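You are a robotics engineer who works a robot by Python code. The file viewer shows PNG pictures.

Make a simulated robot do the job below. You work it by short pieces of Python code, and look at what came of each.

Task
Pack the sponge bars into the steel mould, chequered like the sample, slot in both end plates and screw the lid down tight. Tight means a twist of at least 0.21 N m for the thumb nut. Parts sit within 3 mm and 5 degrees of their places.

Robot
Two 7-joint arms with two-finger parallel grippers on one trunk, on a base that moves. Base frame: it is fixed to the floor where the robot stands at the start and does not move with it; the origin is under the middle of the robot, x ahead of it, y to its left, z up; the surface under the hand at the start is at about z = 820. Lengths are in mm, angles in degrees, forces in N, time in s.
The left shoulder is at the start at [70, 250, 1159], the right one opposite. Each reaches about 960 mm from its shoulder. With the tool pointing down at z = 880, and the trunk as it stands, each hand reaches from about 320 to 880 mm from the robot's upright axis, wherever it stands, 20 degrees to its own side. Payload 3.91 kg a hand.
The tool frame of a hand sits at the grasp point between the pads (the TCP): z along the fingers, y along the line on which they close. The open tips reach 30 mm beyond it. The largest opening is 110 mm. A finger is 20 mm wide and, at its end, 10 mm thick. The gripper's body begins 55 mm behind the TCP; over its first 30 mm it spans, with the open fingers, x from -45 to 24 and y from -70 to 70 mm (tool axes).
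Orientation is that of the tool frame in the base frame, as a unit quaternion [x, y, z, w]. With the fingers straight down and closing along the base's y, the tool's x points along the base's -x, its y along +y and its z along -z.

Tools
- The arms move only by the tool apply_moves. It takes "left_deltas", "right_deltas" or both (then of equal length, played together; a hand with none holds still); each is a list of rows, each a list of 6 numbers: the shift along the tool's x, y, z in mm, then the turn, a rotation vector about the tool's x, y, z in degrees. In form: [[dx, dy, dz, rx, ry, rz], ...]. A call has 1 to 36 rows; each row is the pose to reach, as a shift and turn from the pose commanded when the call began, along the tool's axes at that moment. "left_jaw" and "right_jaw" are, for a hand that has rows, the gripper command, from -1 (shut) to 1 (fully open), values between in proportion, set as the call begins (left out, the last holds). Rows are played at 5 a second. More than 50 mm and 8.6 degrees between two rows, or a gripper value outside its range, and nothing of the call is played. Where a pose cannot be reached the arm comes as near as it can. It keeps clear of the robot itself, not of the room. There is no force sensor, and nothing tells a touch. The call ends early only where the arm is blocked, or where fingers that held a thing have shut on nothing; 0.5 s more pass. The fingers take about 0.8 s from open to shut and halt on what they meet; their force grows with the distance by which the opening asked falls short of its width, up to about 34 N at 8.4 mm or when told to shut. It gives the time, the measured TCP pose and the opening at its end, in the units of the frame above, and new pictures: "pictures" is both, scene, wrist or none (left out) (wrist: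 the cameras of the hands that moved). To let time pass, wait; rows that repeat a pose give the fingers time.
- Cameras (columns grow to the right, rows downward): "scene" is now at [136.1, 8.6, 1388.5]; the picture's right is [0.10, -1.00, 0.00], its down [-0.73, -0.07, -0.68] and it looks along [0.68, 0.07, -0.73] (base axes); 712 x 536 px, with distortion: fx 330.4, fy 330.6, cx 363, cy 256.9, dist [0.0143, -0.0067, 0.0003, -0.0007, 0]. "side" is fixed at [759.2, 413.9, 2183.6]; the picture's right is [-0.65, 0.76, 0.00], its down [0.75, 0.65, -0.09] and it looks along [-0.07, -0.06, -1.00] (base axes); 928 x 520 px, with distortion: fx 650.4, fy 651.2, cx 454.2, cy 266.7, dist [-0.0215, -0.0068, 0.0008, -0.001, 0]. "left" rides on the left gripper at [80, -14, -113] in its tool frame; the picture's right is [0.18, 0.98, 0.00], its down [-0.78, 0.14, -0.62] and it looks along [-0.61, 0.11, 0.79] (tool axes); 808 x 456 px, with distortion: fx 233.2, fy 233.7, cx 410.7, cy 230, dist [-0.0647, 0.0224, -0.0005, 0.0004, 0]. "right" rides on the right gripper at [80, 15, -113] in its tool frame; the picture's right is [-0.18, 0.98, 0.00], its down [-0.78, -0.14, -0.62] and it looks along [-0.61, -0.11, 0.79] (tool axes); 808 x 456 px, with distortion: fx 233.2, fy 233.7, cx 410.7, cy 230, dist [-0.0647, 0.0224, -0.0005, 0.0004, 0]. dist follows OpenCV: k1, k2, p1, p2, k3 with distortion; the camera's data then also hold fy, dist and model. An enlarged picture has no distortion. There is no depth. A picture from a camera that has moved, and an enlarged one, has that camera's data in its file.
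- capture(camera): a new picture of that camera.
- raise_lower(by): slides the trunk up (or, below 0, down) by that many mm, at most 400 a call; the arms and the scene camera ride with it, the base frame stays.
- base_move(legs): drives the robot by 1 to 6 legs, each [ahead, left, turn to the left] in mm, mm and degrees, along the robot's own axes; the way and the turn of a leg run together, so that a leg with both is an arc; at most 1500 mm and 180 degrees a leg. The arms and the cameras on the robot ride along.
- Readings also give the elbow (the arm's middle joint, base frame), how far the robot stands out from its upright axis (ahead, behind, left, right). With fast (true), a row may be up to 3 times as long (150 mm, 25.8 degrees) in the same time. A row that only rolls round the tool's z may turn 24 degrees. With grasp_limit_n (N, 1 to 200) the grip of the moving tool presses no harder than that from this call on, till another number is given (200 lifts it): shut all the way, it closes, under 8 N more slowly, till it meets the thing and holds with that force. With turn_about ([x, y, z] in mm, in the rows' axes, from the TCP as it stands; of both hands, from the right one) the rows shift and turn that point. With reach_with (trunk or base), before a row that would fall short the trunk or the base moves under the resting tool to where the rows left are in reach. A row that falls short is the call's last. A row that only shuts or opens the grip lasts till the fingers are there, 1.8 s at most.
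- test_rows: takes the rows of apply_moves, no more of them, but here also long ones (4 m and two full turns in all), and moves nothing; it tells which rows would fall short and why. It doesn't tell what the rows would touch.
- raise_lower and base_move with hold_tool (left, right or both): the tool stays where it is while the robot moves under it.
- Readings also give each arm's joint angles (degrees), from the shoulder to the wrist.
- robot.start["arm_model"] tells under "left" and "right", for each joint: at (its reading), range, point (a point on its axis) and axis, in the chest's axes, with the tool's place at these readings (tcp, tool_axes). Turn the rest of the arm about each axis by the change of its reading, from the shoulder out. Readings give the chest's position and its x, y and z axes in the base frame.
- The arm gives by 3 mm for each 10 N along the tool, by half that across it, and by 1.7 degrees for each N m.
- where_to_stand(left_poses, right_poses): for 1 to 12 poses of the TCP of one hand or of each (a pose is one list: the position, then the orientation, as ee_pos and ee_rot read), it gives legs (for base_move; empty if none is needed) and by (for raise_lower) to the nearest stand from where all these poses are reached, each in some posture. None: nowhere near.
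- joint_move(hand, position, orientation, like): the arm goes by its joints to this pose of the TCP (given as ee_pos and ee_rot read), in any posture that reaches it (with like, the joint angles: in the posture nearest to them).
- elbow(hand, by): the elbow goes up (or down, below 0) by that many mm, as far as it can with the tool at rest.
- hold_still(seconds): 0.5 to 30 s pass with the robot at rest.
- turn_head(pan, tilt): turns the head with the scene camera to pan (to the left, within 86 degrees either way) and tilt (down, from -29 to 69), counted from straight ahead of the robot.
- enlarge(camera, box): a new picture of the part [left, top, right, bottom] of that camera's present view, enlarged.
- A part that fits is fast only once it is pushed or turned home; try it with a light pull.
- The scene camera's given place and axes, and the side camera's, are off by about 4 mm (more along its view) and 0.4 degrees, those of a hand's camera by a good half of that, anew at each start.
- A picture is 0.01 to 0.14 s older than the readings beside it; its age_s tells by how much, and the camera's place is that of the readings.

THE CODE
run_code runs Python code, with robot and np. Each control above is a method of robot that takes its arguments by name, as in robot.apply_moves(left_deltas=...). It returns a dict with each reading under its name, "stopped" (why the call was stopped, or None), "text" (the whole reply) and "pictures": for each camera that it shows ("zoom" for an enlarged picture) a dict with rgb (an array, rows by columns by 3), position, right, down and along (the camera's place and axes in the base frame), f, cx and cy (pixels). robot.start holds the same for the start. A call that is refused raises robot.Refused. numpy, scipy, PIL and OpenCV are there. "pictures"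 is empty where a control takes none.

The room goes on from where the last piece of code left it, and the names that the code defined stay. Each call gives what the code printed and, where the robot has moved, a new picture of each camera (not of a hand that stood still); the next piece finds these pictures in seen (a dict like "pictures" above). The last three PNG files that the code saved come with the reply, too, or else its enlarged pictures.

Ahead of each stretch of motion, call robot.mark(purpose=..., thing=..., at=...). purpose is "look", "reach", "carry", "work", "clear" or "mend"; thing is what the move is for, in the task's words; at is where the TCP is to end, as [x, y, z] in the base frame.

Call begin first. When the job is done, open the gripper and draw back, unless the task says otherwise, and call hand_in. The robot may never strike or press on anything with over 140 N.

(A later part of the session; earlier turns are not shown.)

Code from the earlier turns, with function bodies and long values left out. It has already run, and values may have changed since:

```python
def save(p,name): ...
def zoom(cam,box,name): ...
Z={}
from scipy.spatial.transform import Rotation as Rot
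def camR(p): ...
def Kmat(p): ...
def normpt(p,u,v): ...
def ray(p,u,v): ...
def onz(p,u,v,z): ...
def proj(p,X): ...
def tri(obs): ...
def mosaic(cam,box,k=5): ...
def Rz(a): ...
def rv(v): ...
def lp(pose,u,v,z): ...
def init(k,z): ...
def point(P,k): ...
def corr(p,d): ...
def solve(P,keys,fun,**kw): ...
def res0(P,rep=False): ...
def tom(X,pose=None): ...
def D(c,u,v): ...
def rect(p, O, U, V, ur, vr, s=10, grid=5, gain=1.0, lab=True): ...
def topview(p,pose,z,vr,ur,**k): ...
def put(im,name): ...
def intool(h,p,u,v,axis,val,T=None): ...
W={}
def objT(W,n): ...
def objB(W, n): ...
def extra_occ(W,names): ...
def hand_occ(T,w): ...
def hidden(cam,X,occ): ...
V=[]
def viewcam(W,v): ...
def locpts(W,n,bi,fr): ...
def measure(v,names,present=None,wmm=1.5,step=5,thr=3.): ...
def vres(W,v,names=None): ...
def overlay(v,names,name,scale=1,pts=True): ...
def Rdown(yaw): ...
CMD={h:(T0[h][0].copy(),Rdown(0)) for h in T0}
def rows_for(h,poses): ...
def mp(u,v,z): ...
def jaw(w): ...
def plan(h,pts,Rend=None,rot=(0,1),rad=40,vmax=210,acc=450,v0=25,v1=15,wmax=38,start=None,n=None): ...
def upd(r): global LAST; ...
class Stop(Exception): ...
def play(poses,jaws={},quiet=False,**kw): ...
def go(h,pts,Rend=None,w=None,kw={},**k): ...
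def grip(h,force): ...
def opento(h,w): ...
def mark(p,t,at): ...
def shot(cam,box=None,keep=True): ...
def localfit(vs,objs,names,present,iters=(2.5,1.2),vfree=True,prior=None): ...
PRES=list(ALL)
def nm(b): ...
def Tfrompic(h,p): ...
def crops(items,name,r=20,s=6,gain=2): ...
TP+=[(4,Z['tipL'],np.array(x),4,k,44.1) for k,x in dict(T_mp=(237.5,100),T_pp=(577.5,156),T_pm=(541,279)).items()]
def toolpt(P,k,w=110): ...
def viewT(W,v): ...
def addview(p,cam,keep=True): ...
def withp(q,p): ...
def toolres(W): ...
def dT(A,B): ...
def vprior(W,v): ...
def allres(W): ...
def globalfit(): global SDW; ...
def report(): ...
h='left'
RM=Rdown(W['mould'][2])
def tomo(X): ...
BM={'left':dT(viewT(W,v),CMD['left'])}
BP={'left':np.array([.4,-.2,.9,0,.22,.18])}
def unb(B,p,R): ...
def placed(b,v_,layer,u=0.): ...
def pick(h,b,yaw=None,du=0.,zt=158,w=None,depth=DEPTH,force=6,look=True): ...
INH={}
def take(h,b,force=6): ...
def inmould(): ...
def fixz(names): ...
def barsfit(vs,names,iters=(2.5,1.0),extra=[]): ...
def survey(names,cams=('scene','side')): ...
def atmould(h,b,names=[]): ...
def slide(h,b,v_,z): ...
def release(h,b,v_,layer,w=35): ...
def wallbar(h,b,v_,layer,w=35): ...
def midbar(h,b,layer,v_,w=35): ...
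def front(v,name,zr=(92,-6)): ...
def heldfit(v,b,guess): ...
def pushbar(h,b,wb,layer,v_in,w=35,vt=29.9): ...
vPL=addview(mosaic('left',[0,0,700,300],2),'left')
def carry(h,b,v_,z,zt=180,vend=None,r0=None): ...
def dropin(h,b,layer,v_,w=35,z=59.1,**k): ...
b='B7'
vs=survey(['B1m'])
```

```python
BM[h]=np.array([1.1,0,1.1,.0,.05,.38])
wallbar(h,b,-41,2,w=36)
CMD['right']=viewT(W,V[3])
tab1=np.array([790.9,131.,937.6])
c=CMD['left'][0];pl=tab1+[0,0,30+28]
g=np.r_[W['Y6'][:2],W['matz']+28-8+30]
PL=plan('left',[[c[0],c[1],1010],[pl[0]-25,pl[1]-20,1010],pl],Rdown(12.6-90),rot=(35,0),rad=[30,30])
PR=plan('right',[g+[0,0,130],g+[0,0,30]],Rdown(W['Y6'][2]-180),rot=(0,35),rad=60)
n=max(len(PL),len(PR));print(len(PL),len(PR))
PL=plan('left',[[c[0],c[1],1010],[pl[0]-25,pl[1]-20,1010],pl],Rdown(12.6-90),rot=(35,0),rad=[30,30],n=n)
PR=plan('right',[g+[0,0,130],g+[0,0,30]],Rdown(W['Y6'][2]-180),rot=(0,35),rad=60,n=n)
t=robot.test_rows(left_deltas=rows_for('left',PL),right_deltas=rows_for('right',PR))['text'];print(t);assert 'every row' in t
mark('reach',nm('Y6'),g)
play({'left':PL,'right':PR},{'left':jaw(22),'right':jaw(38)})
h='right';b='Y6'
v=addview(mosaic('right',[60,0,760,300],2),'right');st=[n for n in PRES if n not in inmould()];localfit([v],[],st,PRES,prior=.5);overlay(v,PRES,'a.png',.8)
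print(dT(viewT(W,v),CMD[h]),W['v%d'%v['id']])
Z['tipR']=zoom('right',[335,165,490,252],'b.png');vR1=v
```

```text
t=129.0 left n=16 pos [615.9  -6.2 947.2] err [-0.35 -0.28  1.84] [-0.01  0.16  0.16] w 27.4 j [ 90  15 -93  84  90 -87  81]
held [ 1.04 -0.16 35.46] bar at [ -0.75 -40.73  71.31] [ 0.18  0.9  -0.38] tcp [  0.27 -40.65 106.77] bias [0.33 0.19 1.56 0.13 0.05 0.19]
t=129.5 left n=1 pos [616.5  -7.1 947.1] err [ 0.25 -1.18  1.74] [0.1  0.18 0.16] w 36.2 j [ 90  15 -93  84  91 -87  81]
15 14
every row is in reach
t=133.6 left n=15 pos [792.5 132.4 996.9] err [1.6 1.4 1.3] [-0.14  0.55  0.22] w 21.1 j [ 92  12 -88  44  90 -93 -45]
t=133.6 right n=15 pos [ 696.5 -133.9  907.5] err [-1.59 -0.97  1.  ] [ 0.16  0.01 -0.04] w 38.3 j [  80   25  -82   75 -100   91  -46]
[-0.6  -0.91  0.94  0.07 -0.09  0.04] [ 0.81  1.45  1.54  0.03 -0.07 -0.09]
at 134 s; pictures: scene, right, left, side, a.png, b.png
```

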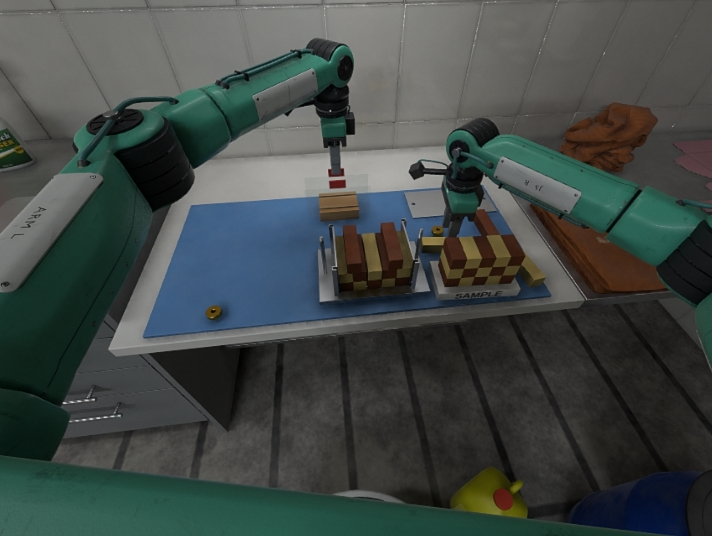

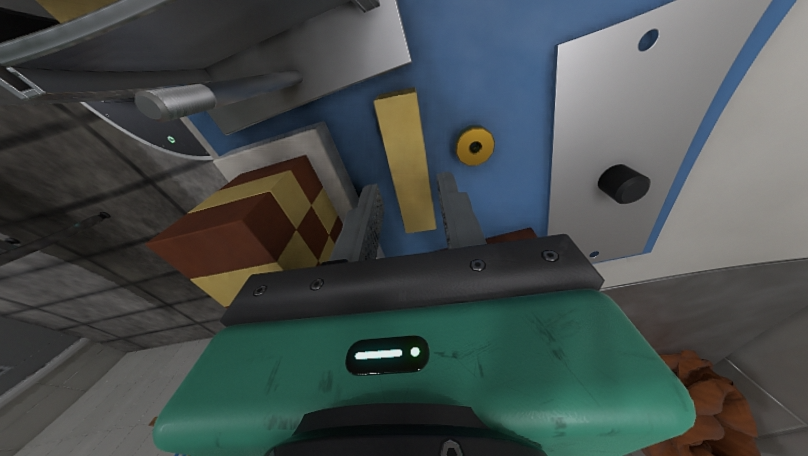

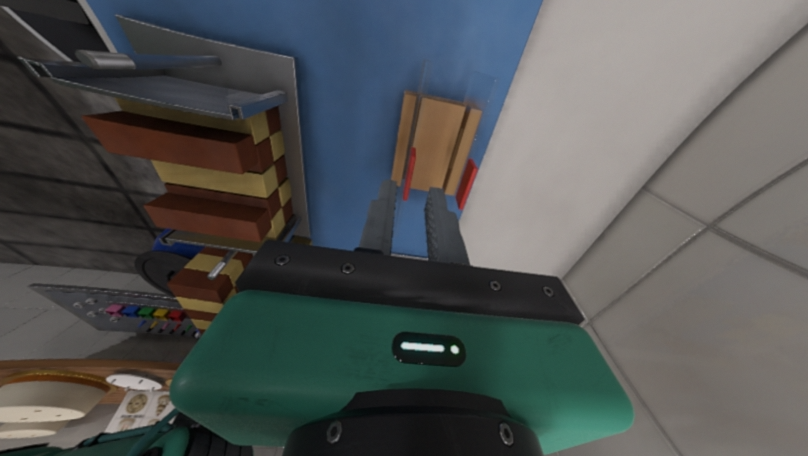

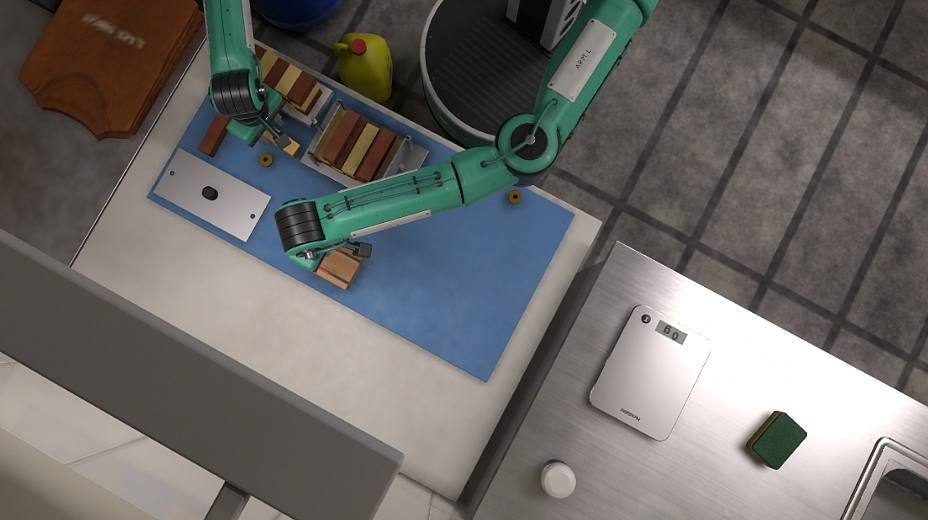

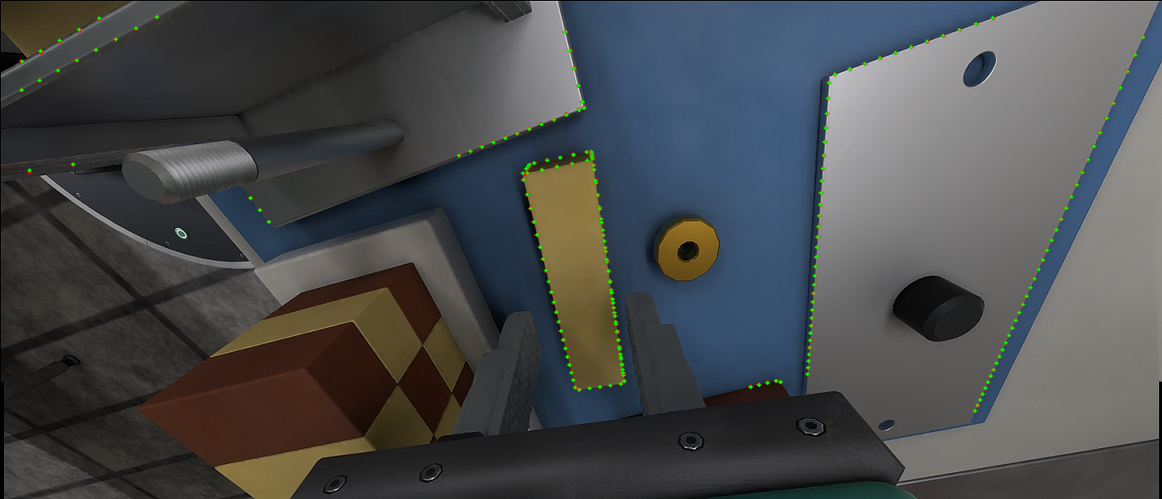

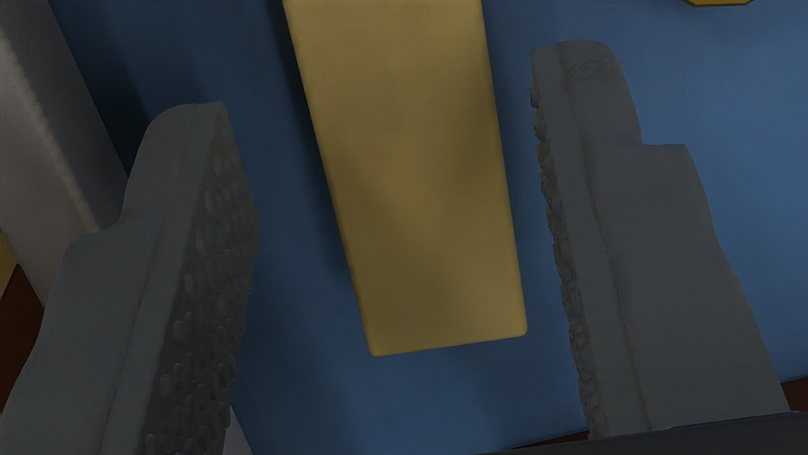

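```python
q=withp(viewcam(W,vR1),Z['tipR']);t,R=viewT(W,vR1)
for k,x in dict(T_mp=(222,100.5),T_pp=(530.5,49.5),T_mm=(260.5,224)).items():
    print(k,proj(q,t+R@toolpt(W,k,38.2))[0]-x);TP.append((vR1['id'],Z['tipR'],np.array(x),vR1['id'],k,38.2))
vs=survey(['B1m','B7m'])
BP[h]=dT(viewT(W,vR1),CMD[h])+[0,0,.5,0,0,0]
p,R=unb(BP[h],g,Rdown(W[b][2]-180));mark('reach',nm(b),g);go(h,[p],R,vmax=80);take(h,b,8)
BM[h]=BP[h].copy()
p,R=unb(BM[h],mp(0,4,116),RM);c=CMD[h][0]
t=robot.test_rows(right_deltas=rows_for(h,[([c[0],c[1],1020],CMD[h][1]),(mp(0,4,180),R),(p,R),(mp(0,30,116),R),(mp(0,30,160),R)]))['text'];print(t);assert 'every row' in t
carry(h,b,4,116.5,vend=29.9);v,o=atmould(h,b)
```

```text
T_mp [-0.14 -0.27]
T_pp [-0.35 -0.76]
T_mm [-1.72  0.77]
  B1m u,v,z [ 0.1 40.4 70. ] yaw -0.02
  B7m u,v,z [ -0.7 -40.7  70. ] yaw -0.41
t=134.7 right n=3 pos [ 697.3 -134.2  877.2] err [-1.39 -2.18  2.14] [ 0.23 -0.08  0.07] w 38.3 j [  78   25  -82   74 -102   89  -47]
Y6 bar in tool [ 0.16 -0.42 35.45] bias [-0.21 -1.09  0.89  0.16 -0.16  0.12]
t=135.6 right n=1 pos [ 697.3 -133.8  876.3] err [-1.39 -1.78  1.24] [ 0.14 -0.01  0.16] w 27.5 j [  78   25  -82   74 -102   89  -47]
every row is in reach
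t=140.0 right n=20 pos [605.   37.3 956.3] err [-2.11 -1.65  0.54] [-0.09  0.04 -0.1 ] w 27.5 j [  84   11  -84   83  -96   95 -121]
held [ 0.4   0.03 35.36] bar at [-1.34  4.45 80.53] [-0.23  0.53 -0.29] tcp [ -0.91   4.54 115.89] bias [-1.38 -0.78  0.28 -0.05 -0.15 -0.09]
at 140 s; pictures: scene, right, side, 216_zoom.png, 218_zoom.png, 222_zoom.png
```

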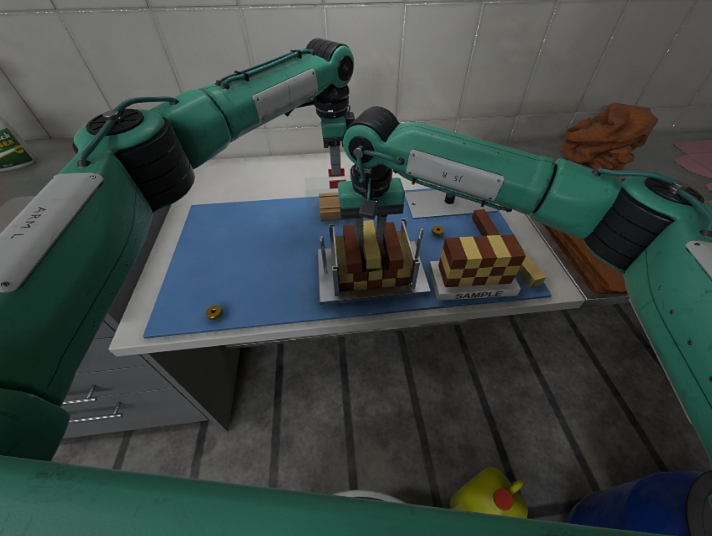

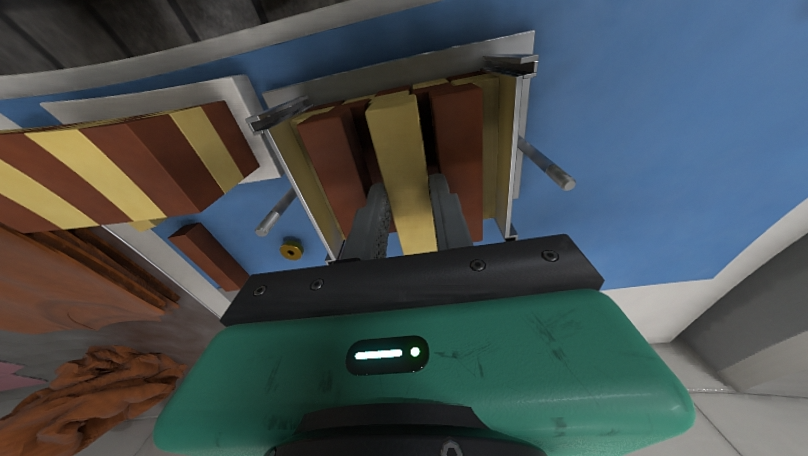

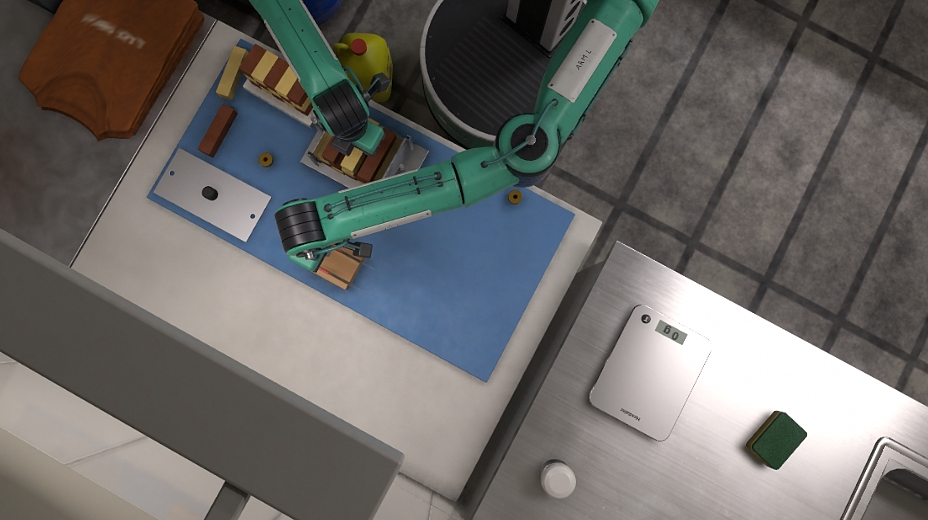

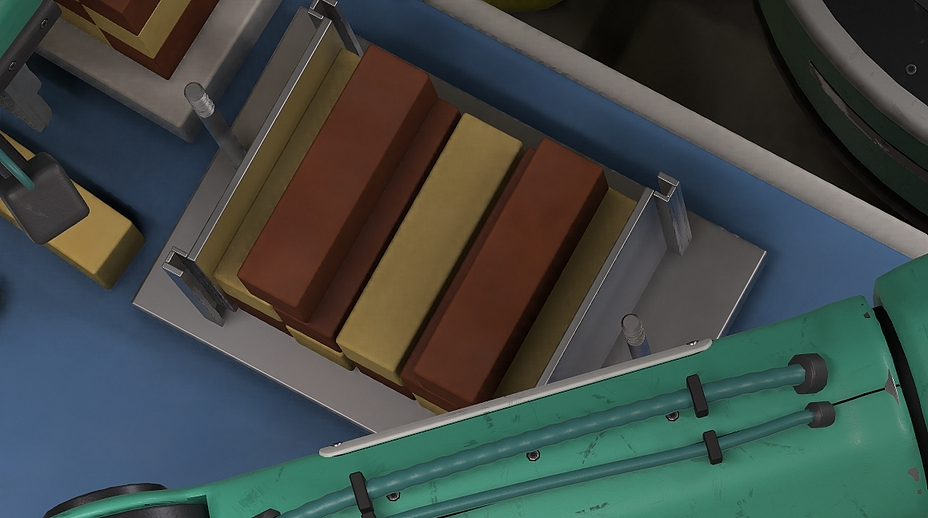

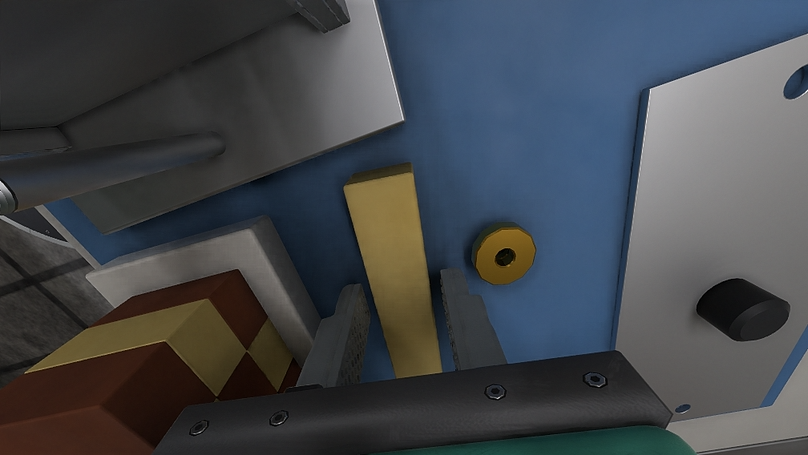

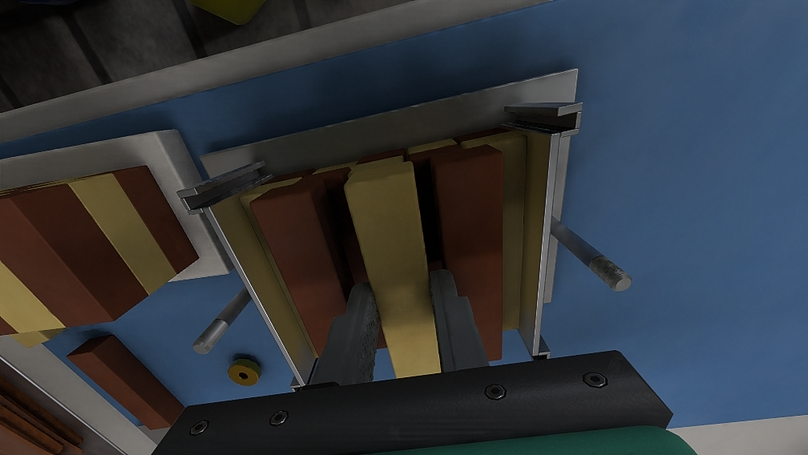

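```python
vv=shot('side',[150,40,340,146],keep=False);print(W['Y7'],W['B8']);localfit([vv],['Y7','B8'],['Y7','B8'],PRES,vfree=False);print(W['Y7'],W['B8'])
INH[h][0]=.35
slide(h,b,29.9,115.2);W['B1m'][:3]=mp(.1,58,70)
v,o=atmould(h,b);x=tomo(W[b+'h'][:3]);assert abs(x[0])<1.4 and abs(x[1]-29.9)<1.1,x
release(h,b,x[1],2,36)
b='Y7';BP[h]=np.array([-.2,-1.2,.5,.12,-.12,.05]);pick(h,b,du=40,depth=8.5);take(h,b,11)
vs=survey(['B1m','Y6m']);front(vs[0],'a.png');save(vs[1]['p'],'b.png')
```

```text
[ 655.05 -300.42   21.78] [ 769.05 -238.67   14.14]
[ 655.09 -300.29   21.73] [ 769.03 -238.65   14.1 ]
t=141.1 right n=4 pos [601.9  63.  956.5] err [-0.99 -0.98  1.44] [0.02 0.21 0.14] w 27.5 j [  84    8  -84   81  -96   94 -120]
held [ 0.35  0.03 35.51] bar at [ 0.08 30.06 80.01] [-0.12  0.59  0.21] tcp [  0.52  29.89 115.52] bias [-1.21 -0.75  0.6   0.14  0.04  0.15]
t=141.7 right n=1 pos [602.   63.4 956.5] err [-0.89 -0.58  1.44] [0.01 0.32 0.26] w 35.4 j [  84    8  -84   81  -96   94 -120]
t=146.0 right n=16 pos [ 690.1 -285.8  877.6] err [-2.34 -1.52  2.1 ] [ 0.12 -0.12  0.1 ] w 35.4 j [  78   40  -83   78  -99   87 -164]
Y7 bar in tool [39.41 -1.37 35.97] bias [-1.28 -0.16  1.    0.26 -0.11  0.17]
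t=147.0 right n=1 pos [ 691.7 -286.   876.8] err [-0.74 -1.72  1.3 ] [ 0.35 -0.08  0.22] w 27.2 j [  78   40  -83   78  -99   87 -164]
  B1m u,v,z [ 0.6 58.9 70. ] yaw 0.09
  Y6m u,v,z [ 0.2 29.8 70. ] yaw 0.18
at 147 s; pictures: scene, right, side, a.png, b.png
```

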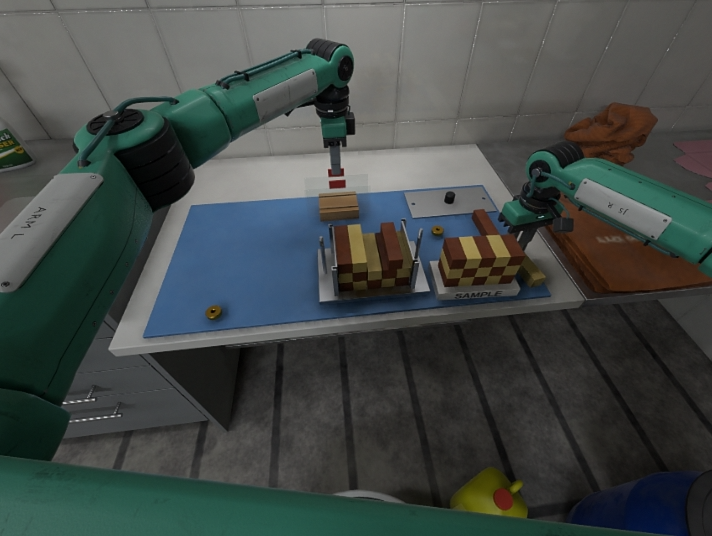

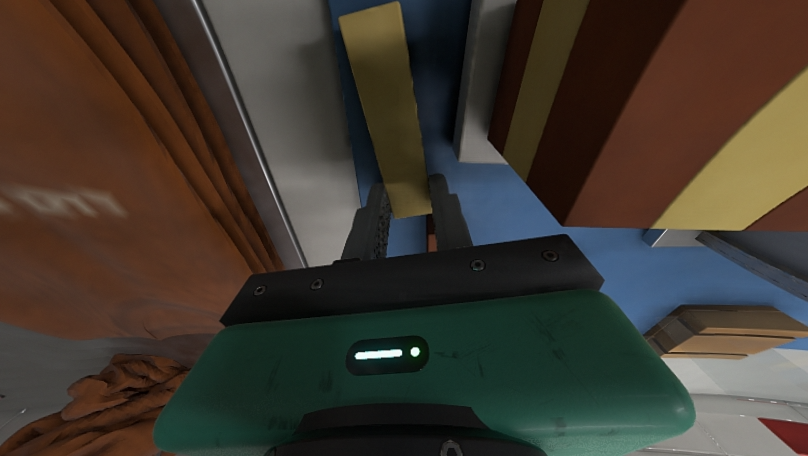

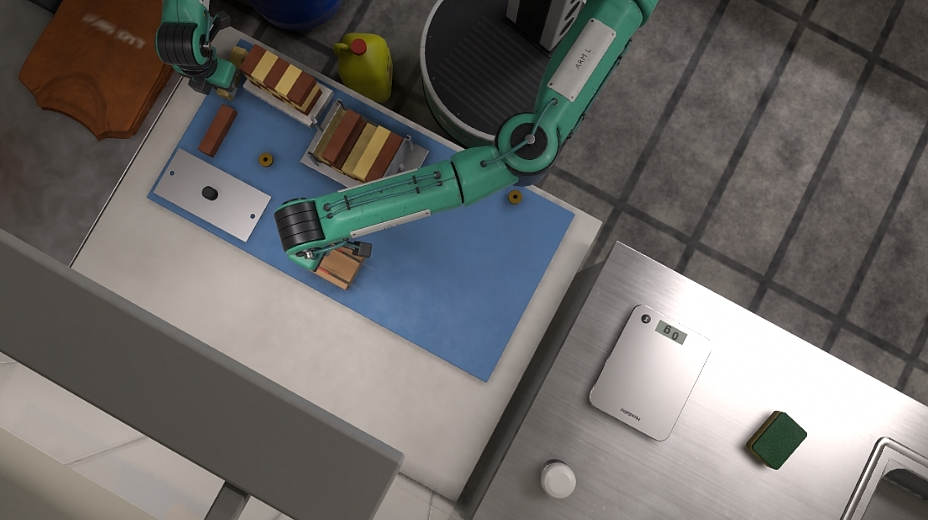

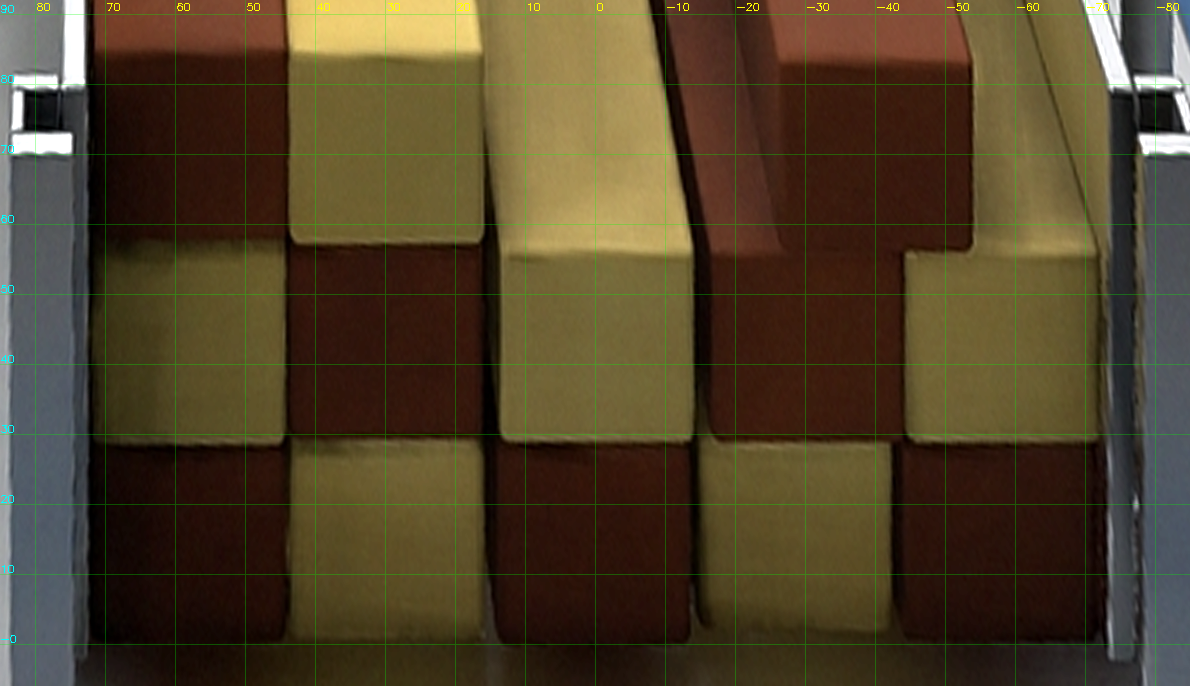

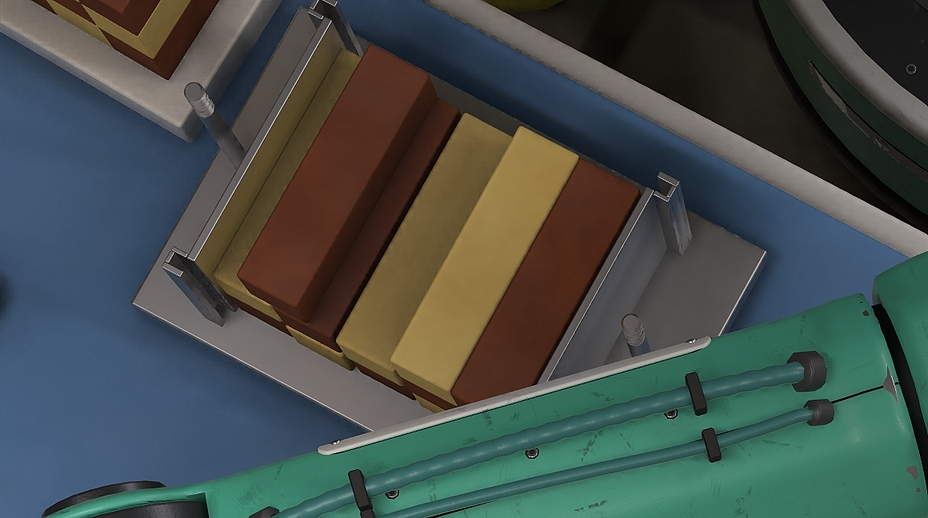

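```python
mark('carry',nm(b),mp(39.4,-29.9,115));go(h,[CMD[h][0]+[0,0,40]],vmax=120,v1=40)
v=shot(h,[220,0,620,225],keep=False);o=heldfit(v,b,INH[h]);print(o,W[b+'h'][3:]);assert abs(W[b+'h'][4])<2.5
BM[h]=np.array([-1.2,-.8,.4,0,-.1,0])
carry(h,b,-5.5,116.3,zt=188,vend=-29.9,r0=(45,45));v,o=atmould(h,b)
v['obs'][b+'h']=v['held'][1];overlay(v,PRES+[b+'h'],'a.png',1.5);v['obs'].pop(b+'h');
```

```text
t=148.0 right n=3 pos [ 691.4 -285.7  916.4] err [-1.04 -1.42  0.9 ] [ 0.35 -0.08  0.1 ] w 27.5 j [  81   41  -82   79  -97   90 -164]
[39.5  -0.31 35.83] [-0.16  0.02 22.  ]
t=152.3 right n=16 pos [646.6  36.1 957.8] err [-1.86 -1.71  1.76] [-0.14  0.12 -0.11] w 27.5 j [  85    9  -83   74  -96   94 -127]
held [39.52 -0.34 35.74] bar at [-0.18 -6.38 81.39] [-0.17  0.66  0.24] tcp [ 39.37  -6.11 117.1 ] bias [-1.1  -1.4   1.2  -0.04 -0.06 -0.13]
at 152 s; pictures: scene, right, side, a.png
```

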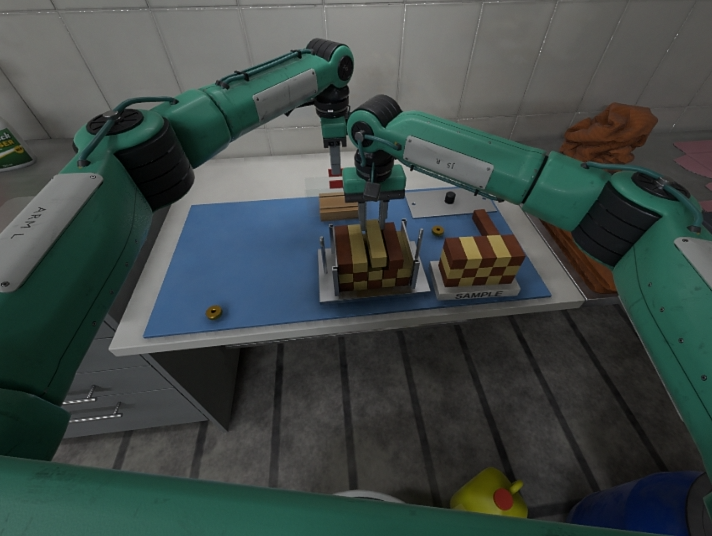

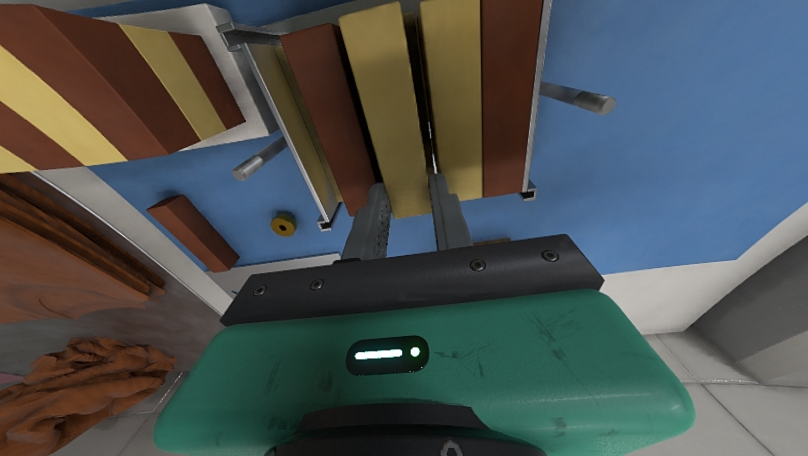

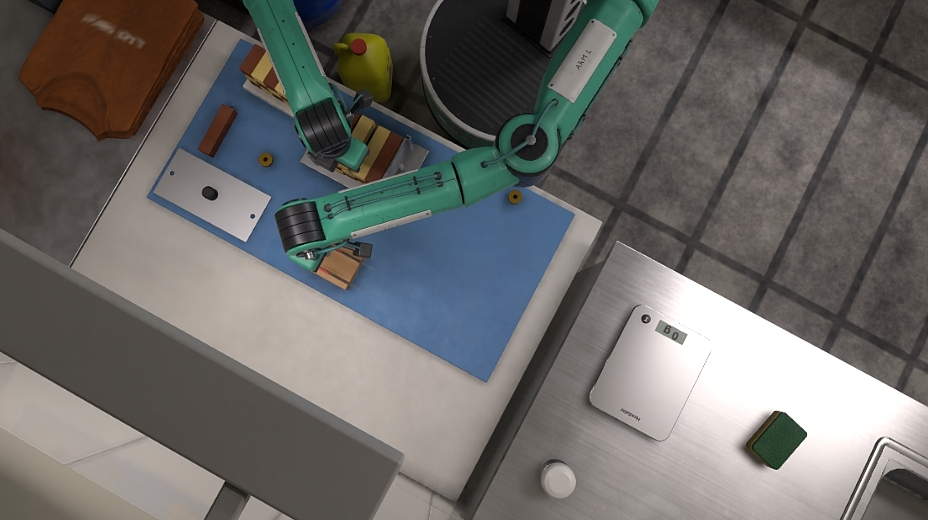

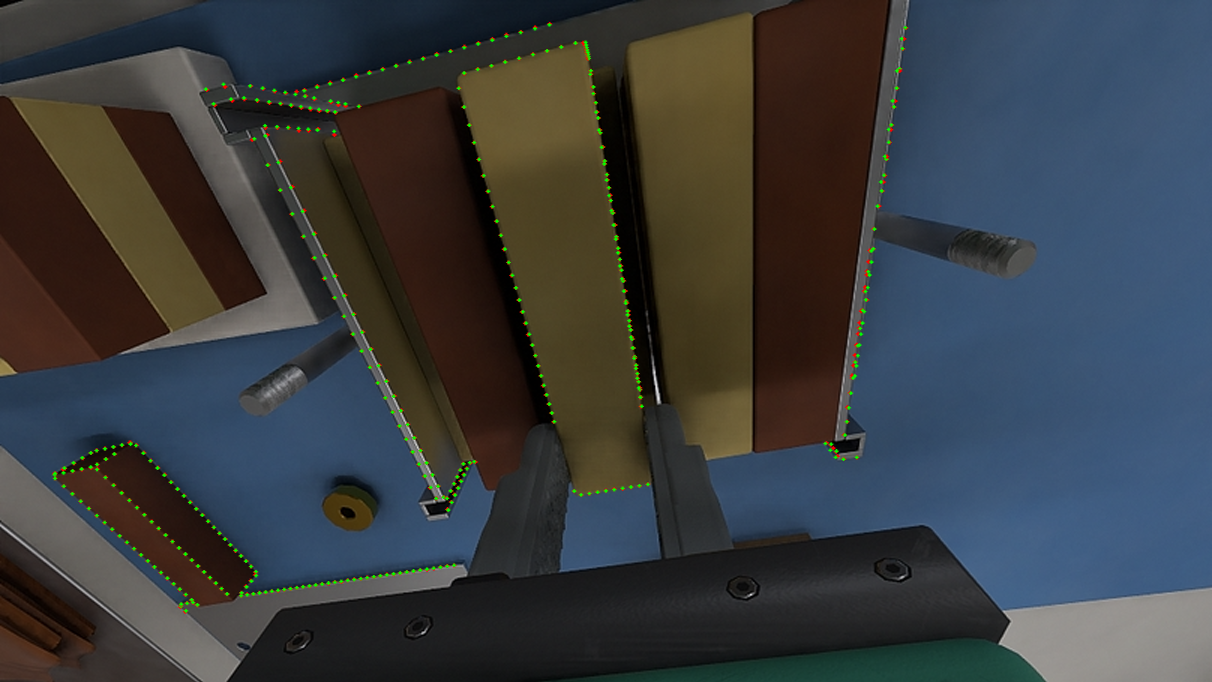

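```python
INH[h][0]=39.5;BM[h][5]+=.15
slide(h,b,-29.8,115.1);W['B7m'][:3]=mp(-.7,-58,70)
v,o=atmould(h,b);x=tomo(W[b+'h'][:3]);assert abs(x[0])<1.4 and abs(x[1]+29.9)<1.1,x
release(h,b,x[1],2,36)
b='B8';BP[h]=np.array([-.7,-.7,.9,.2,-.12,.15]);pick(h,b,depth=8);take(h,b,8)
vs=survey(['B7m','Y7m','Y6m']);front(vs[0],'a.png');save(vs[1]['p'],'b.png')
```

```text
t=153.3 right n=4 pos [653.6  12.8 956.9] err [-0.07 -1.9   2.85] [-0.06  0.17 -0.09] w 27.5 j [  85   11  -83   75  -96   94 -129]
held [39.51 -0.43 35.84] bar at [  0.51 -29.78  79.67] [-0.29  0.42  0.21] tcp [ 40.08 -29.42 115.45] bias [-0.62 -0.91  1.54 -0.06  0.03 -0.08]
t=153.9 right n=1 pos [651.4  13.3 954.7] err [-2.27 -1.4   0.65] [-0.06  0.17  0.03] w 36.2 j [  85   11  -84   75  -96   94 -129]
t=157.2 right n=14 pos [ 768.8 -240.3  878.7] err [-0.93 -2.35  3.1 ] [ 0.17  0.11 -0.05] w 36.2 j [  80   26  -84   56  -98   86 -164]
B8 bar in tool [-0.27  1.02 35.55] bias [-0.58 -1.78  0.44  0.24  0.1  -0.11]
t=159.1 right n=1 pos [ 769.3 -240.   878.8] err [-0.43 -2.05  3.2 ] [ 0.07 -0.02 -0.05] w 27.5 j [  80   26  -84   56  -98   86 -164]
  B7m u,v,z [ -0.9 -58.1  70. ] yaw -0.79
  Y7m u,v,z [  0.1 -29.7  70. ] yaw 0.27
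  Y6m u,v,z [ 0.2 29.8 70. ] yaw 0.16
at 159 s; pictures: scene, right, side, a.png, b.png
```

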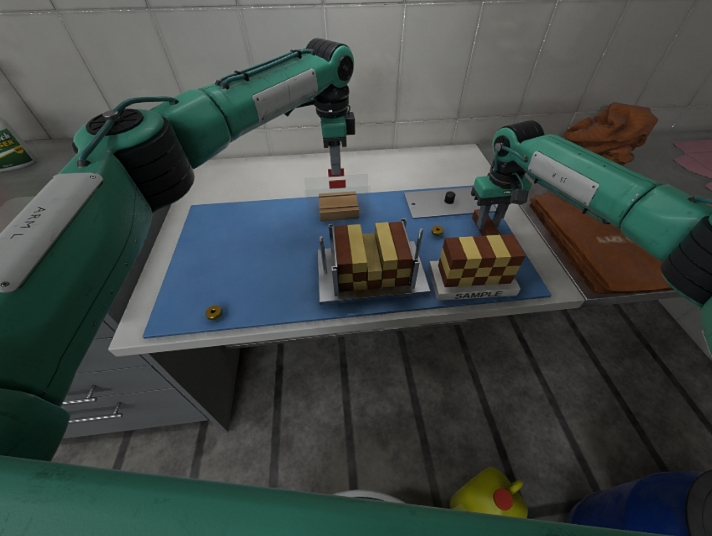

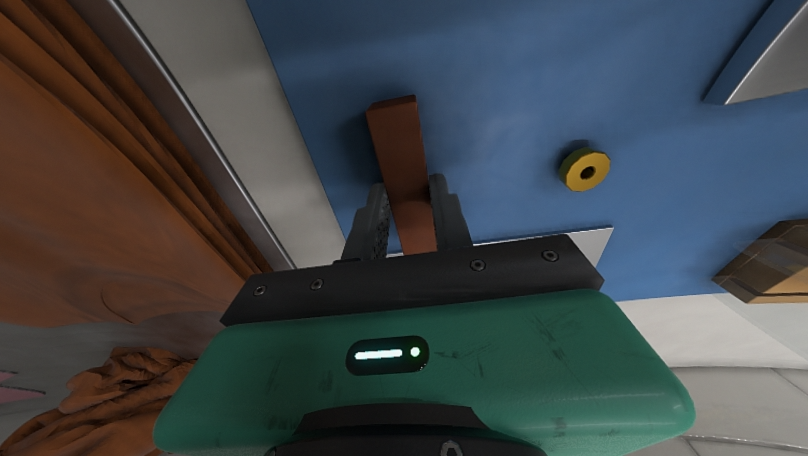

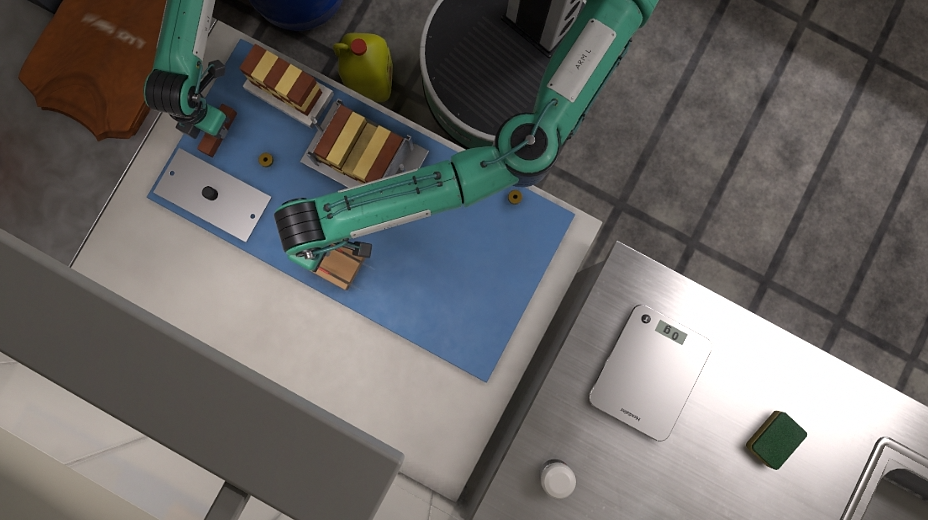

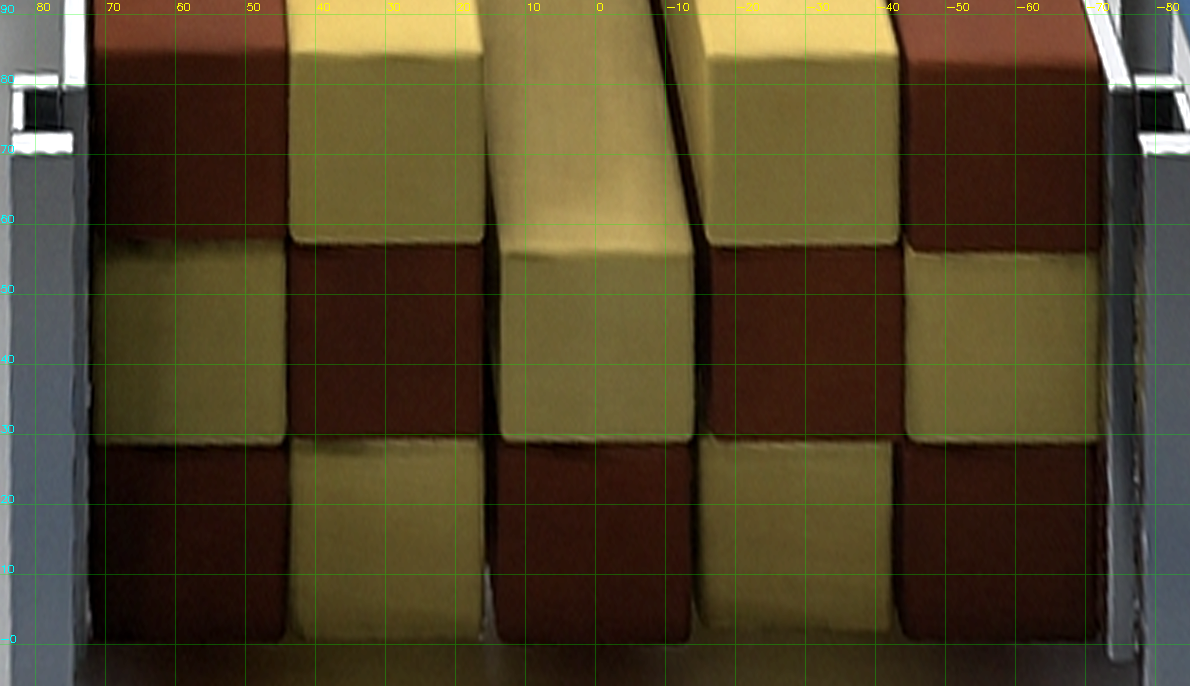

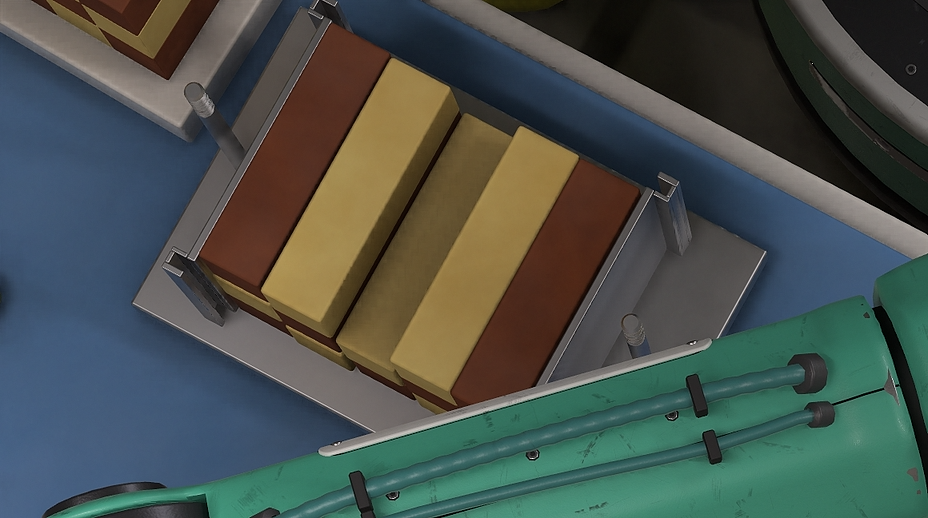

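```python
BM[h]=np.array([-1.2,-1.0,.5,-.04,-.1,-.05])
midbar(h,b,2,0.,w=40)
def Rlean(yaw,lean): return Rdown(yaw)@rv([0,-lean,0])   # wrist leans toward the tool's +x (camera side)
knob=np.r_[W['lid'][:2],831.3]
for yaw in(12.7,0):
  for lean in(0,12,18,22,26):
    R=Rlean(yaw,lean);p=knob+[0,0,15]-R@[0,0,20]
    print('lid',yaw,lean,R[:,2],robot.test_rows(right_deltas=rows_for('right',[(mp(0,0,170),RM),(p+[0,0,130],R),(p,R)]))['text'][:150])
tab2=np.array([839.7,141.7,937.4])
for lean in(0,10,15,20,25):
    R=Rlean(12.6-90,lean);p=tab2+[0,0,-8]-R@[0,0,22]
    print('tab2',lean,robot.test_rows(left_deltas=rows_for('left',[(p+[0,0,100],R),(p,R)]))['text'][:150])
```

```text
t=163.1 right n=15 pos [607.   33.7 981.1] err [-1.53 -1.16  1.91] [ 0.09 -0.2  -0.16] w 27.5 j [  87   12  -83   84  -94   96 -121]
held [ 0.19 -0.24 35.57] bar at [ -0.71   0.14 105.13] [-0.15  0.41 -0.16] tcp [ -0.72   0.36 140.7 ] bias [-1.72 -0.74  1.65  0.07 -0.41 -0.11]
t=164.2 right n=4 pos [608.3  33.6 957.1] err [-0.97 -1.05  3.41] [ 0.13  0.06 -0.1 ] w 27.5 j [  84   11  -84   83  -96   95 -121]
held [ 0.21 -0.1  35.58] bar at [-0.1  -0.04 79.45] [-0.14  0.68 -0.19] tcp [  0.27   0.   115.04] bias [-1.41 -0.67  1.49  0.1  -0.15 -0.15]
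t=164.8 right n=1 pos [608.6  33.9 957.1] err [-0.67 -0.75  3.41] [ 0.12  0.17 -0.1 ] w 40.4 j [  84   11  -84   83  -96   95 -122]
lid 12.7 0 [ 0.  0. -1.] right hand would fall short: row 2, 3 (row 2: joint 7 at its end (1 is at the shoulder); short by 63.0 mm and 0.0 degrees; no clear posture reaches th
lid 12.7 12 [ 0.2   0.05 -0.98] right hand would fall short: row 2, 3 (row 2: joint 7 at its end (1 is at the shoulder); short by 13.0 mm and 0.0 degrees; the last pose is in reach w
lid 12.7 18 [ 0.3   0.07 -0.95] every row is in reach
lid 12.7 22 [ 0.37  0.08 -0.93] every row is in reach
lid 12.7 26 [ 0.43  0.1  -0.9 ] every row is in reach
lid 0 0 [ 0.  0. -1.] right hand would fall short: row 2, 3 (row 2: joint 7 at its end (1 is at the shoulder); short by 55.0 mm and 2.0 degrees; no clear posture reaches th
lid 0 12 [ 0.21  0.   -0.98] right hand would fall short: row 3 (row 3: joint 4, 7 at its end (1 is at the shoulder); short by 21.0 mm and 0.0 degrees; the last pose is in reach w
lid 0 18 [ 0.31  0.   -0.95] every row is in reach
lid 0 22 [ 0.37  0.   -0.93] every row is in reach
lid 0 26 [ 0.44  0.   -0.9 ] every row is in reach
tab2 0 left hand would fall short: row 1, 2 (row 1: joint 4 at its end (1 is at the shoulder); short by 14.0 mm and 0.0 degrees; no clear posture reaches the
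tab2 10 every row is in reach
tab2 15 every row is in reach
tab2 20 every row is in reach
tab2 25 every row is in reach
at 165 s; pictures: scene, right, side, 249_zoom.png, 251_zoom.png
```

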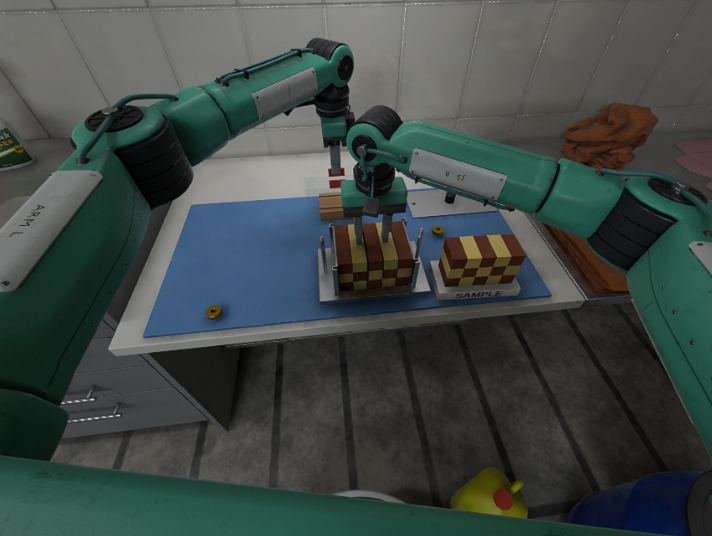

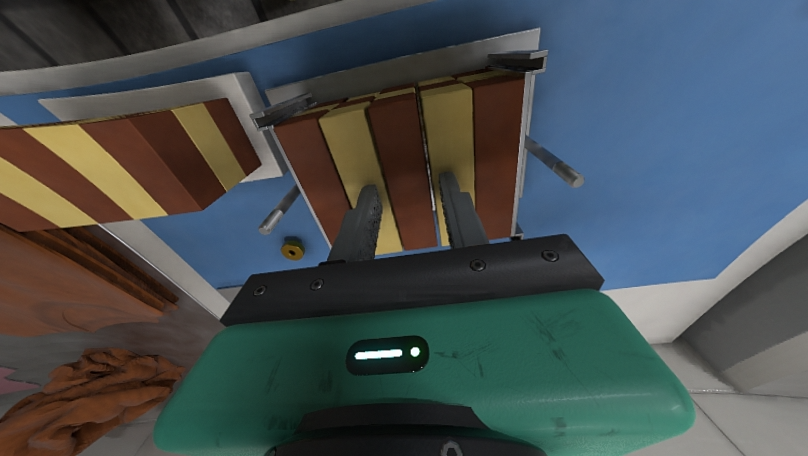

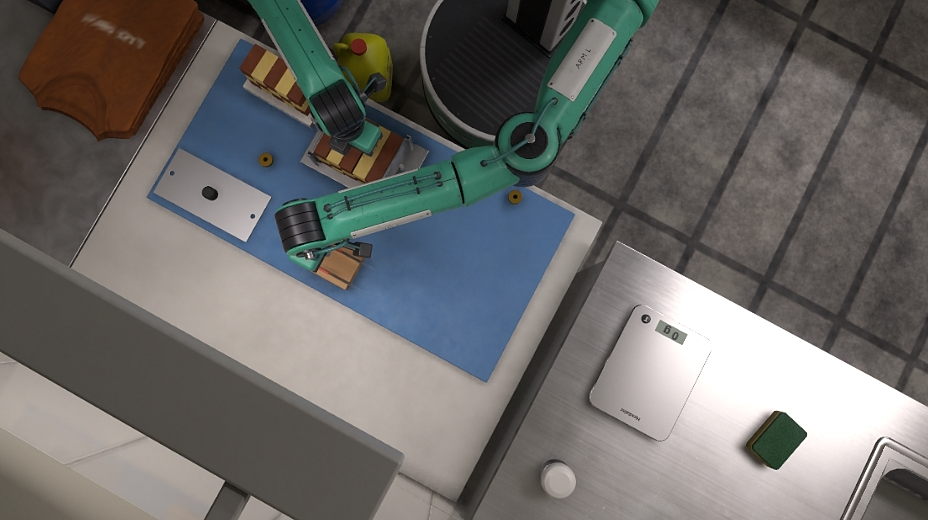

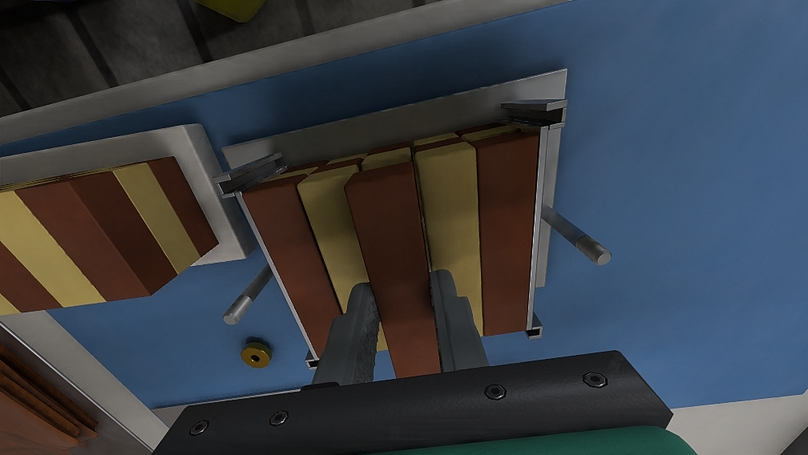

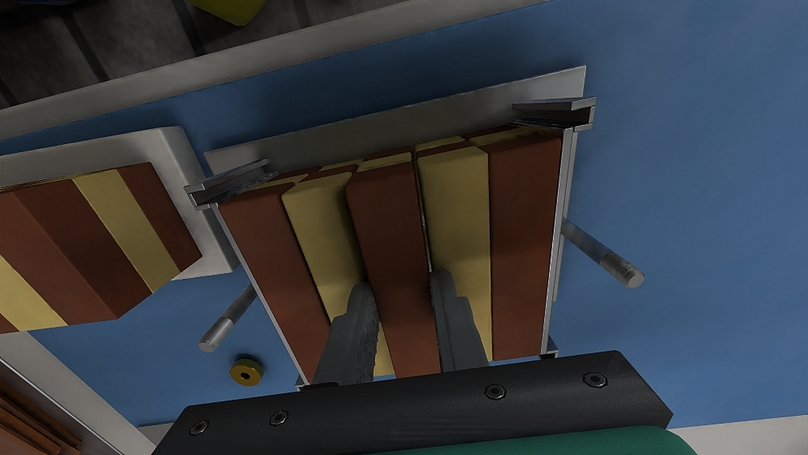

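```python
_objB=objB
def objB(W,n):
    if n[:3]=='tab': a,b,c=W['td']; return np.array([([-a,-b,-c],[a,b,0])])
    return _objB(W,n)
_eo=extra_occ
def extra_occ(W,names): return _eo(W,names)[:-1]
W['td']=np.array([2.,20,21.5]);W['tab1']=np.r_[tab1,0,0,12.6];W['tab2']=np.r_[tab2,0,0,12.6]
vL=addview(mosaic('left',[10,0,560,270],2.5),'left');localfit([vL],[],['mould']+inmould()[:0],PRES,prior=.5)
print(dT(viewT(W,vL),CMD['left']),W['v%d'%vL['id']])
vv=[V[0],V[1],V[3],vPL,vL];TB=['tab1','tab2']
for wmm in(2.,1.,.8):
    for v in vv: measure(v,TB,['mould'],wmm=wmm,step=2)
    Q,sd,s=solve(W,TB+['td','v%d'%vL['id']],lambda Q:np.concatenate([vres(Q,v,TB) for v in vv[:-1]]+[vres(Q,vL),vprior(Q,vL)*.5]),max_nfev=20);W.update(Q)
for k in sd: print(k,W[k],sd[k])
ims=[]
for v in[V[0],V[3],vPL]:
    t,R=objT(W,'tab1');im=rect(viewcam(W,v),t+R@[-1.5,0,0],R[:,1],R[:,2],(95,-95),(8,-115),s=4,grid=10,gain=1.5);ims.append(im)
put(np.vstack([np.hstack(ims[:2]),np.hstack([ims[2],rect(viewcam(W,V[0]),objT(W,'tab2')[0],R[:,1],R[:,2],(95,-95),(8,-115),s=4,grid=10,gain=1.5)])]),'a.png')
overlay(vL,PRES+TB,'b.png',1);overlay(vPL,PRES+TB,'c.png',1)
```

```text
[ 0.82  2.03  0.07 -0.58  0.39  0.26] [-2.21  1.04  0.16 -0.24 -0.02 -0.14]
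tab1 [790.97 130.47 937.6    0.2   -1.19  12.66] [0.1  0.1  0.09 0.33 0.35 0.21]
tab2 [840.2  141.3  937.36   0.33  -0.26  13.09] [0.09 0.1  0.08 0.33 0.4  0.26]
td [ 1.83 19.83 21.32] [0.04 0.05 0.12]
v76 [-1.64  1.68  0.75 -0.36  0.07 -0.1 ] [0.19 0.2  0.31 0.08 0.08 0.04]
at 165 s; pictures: a.png, b.png, c.png
```

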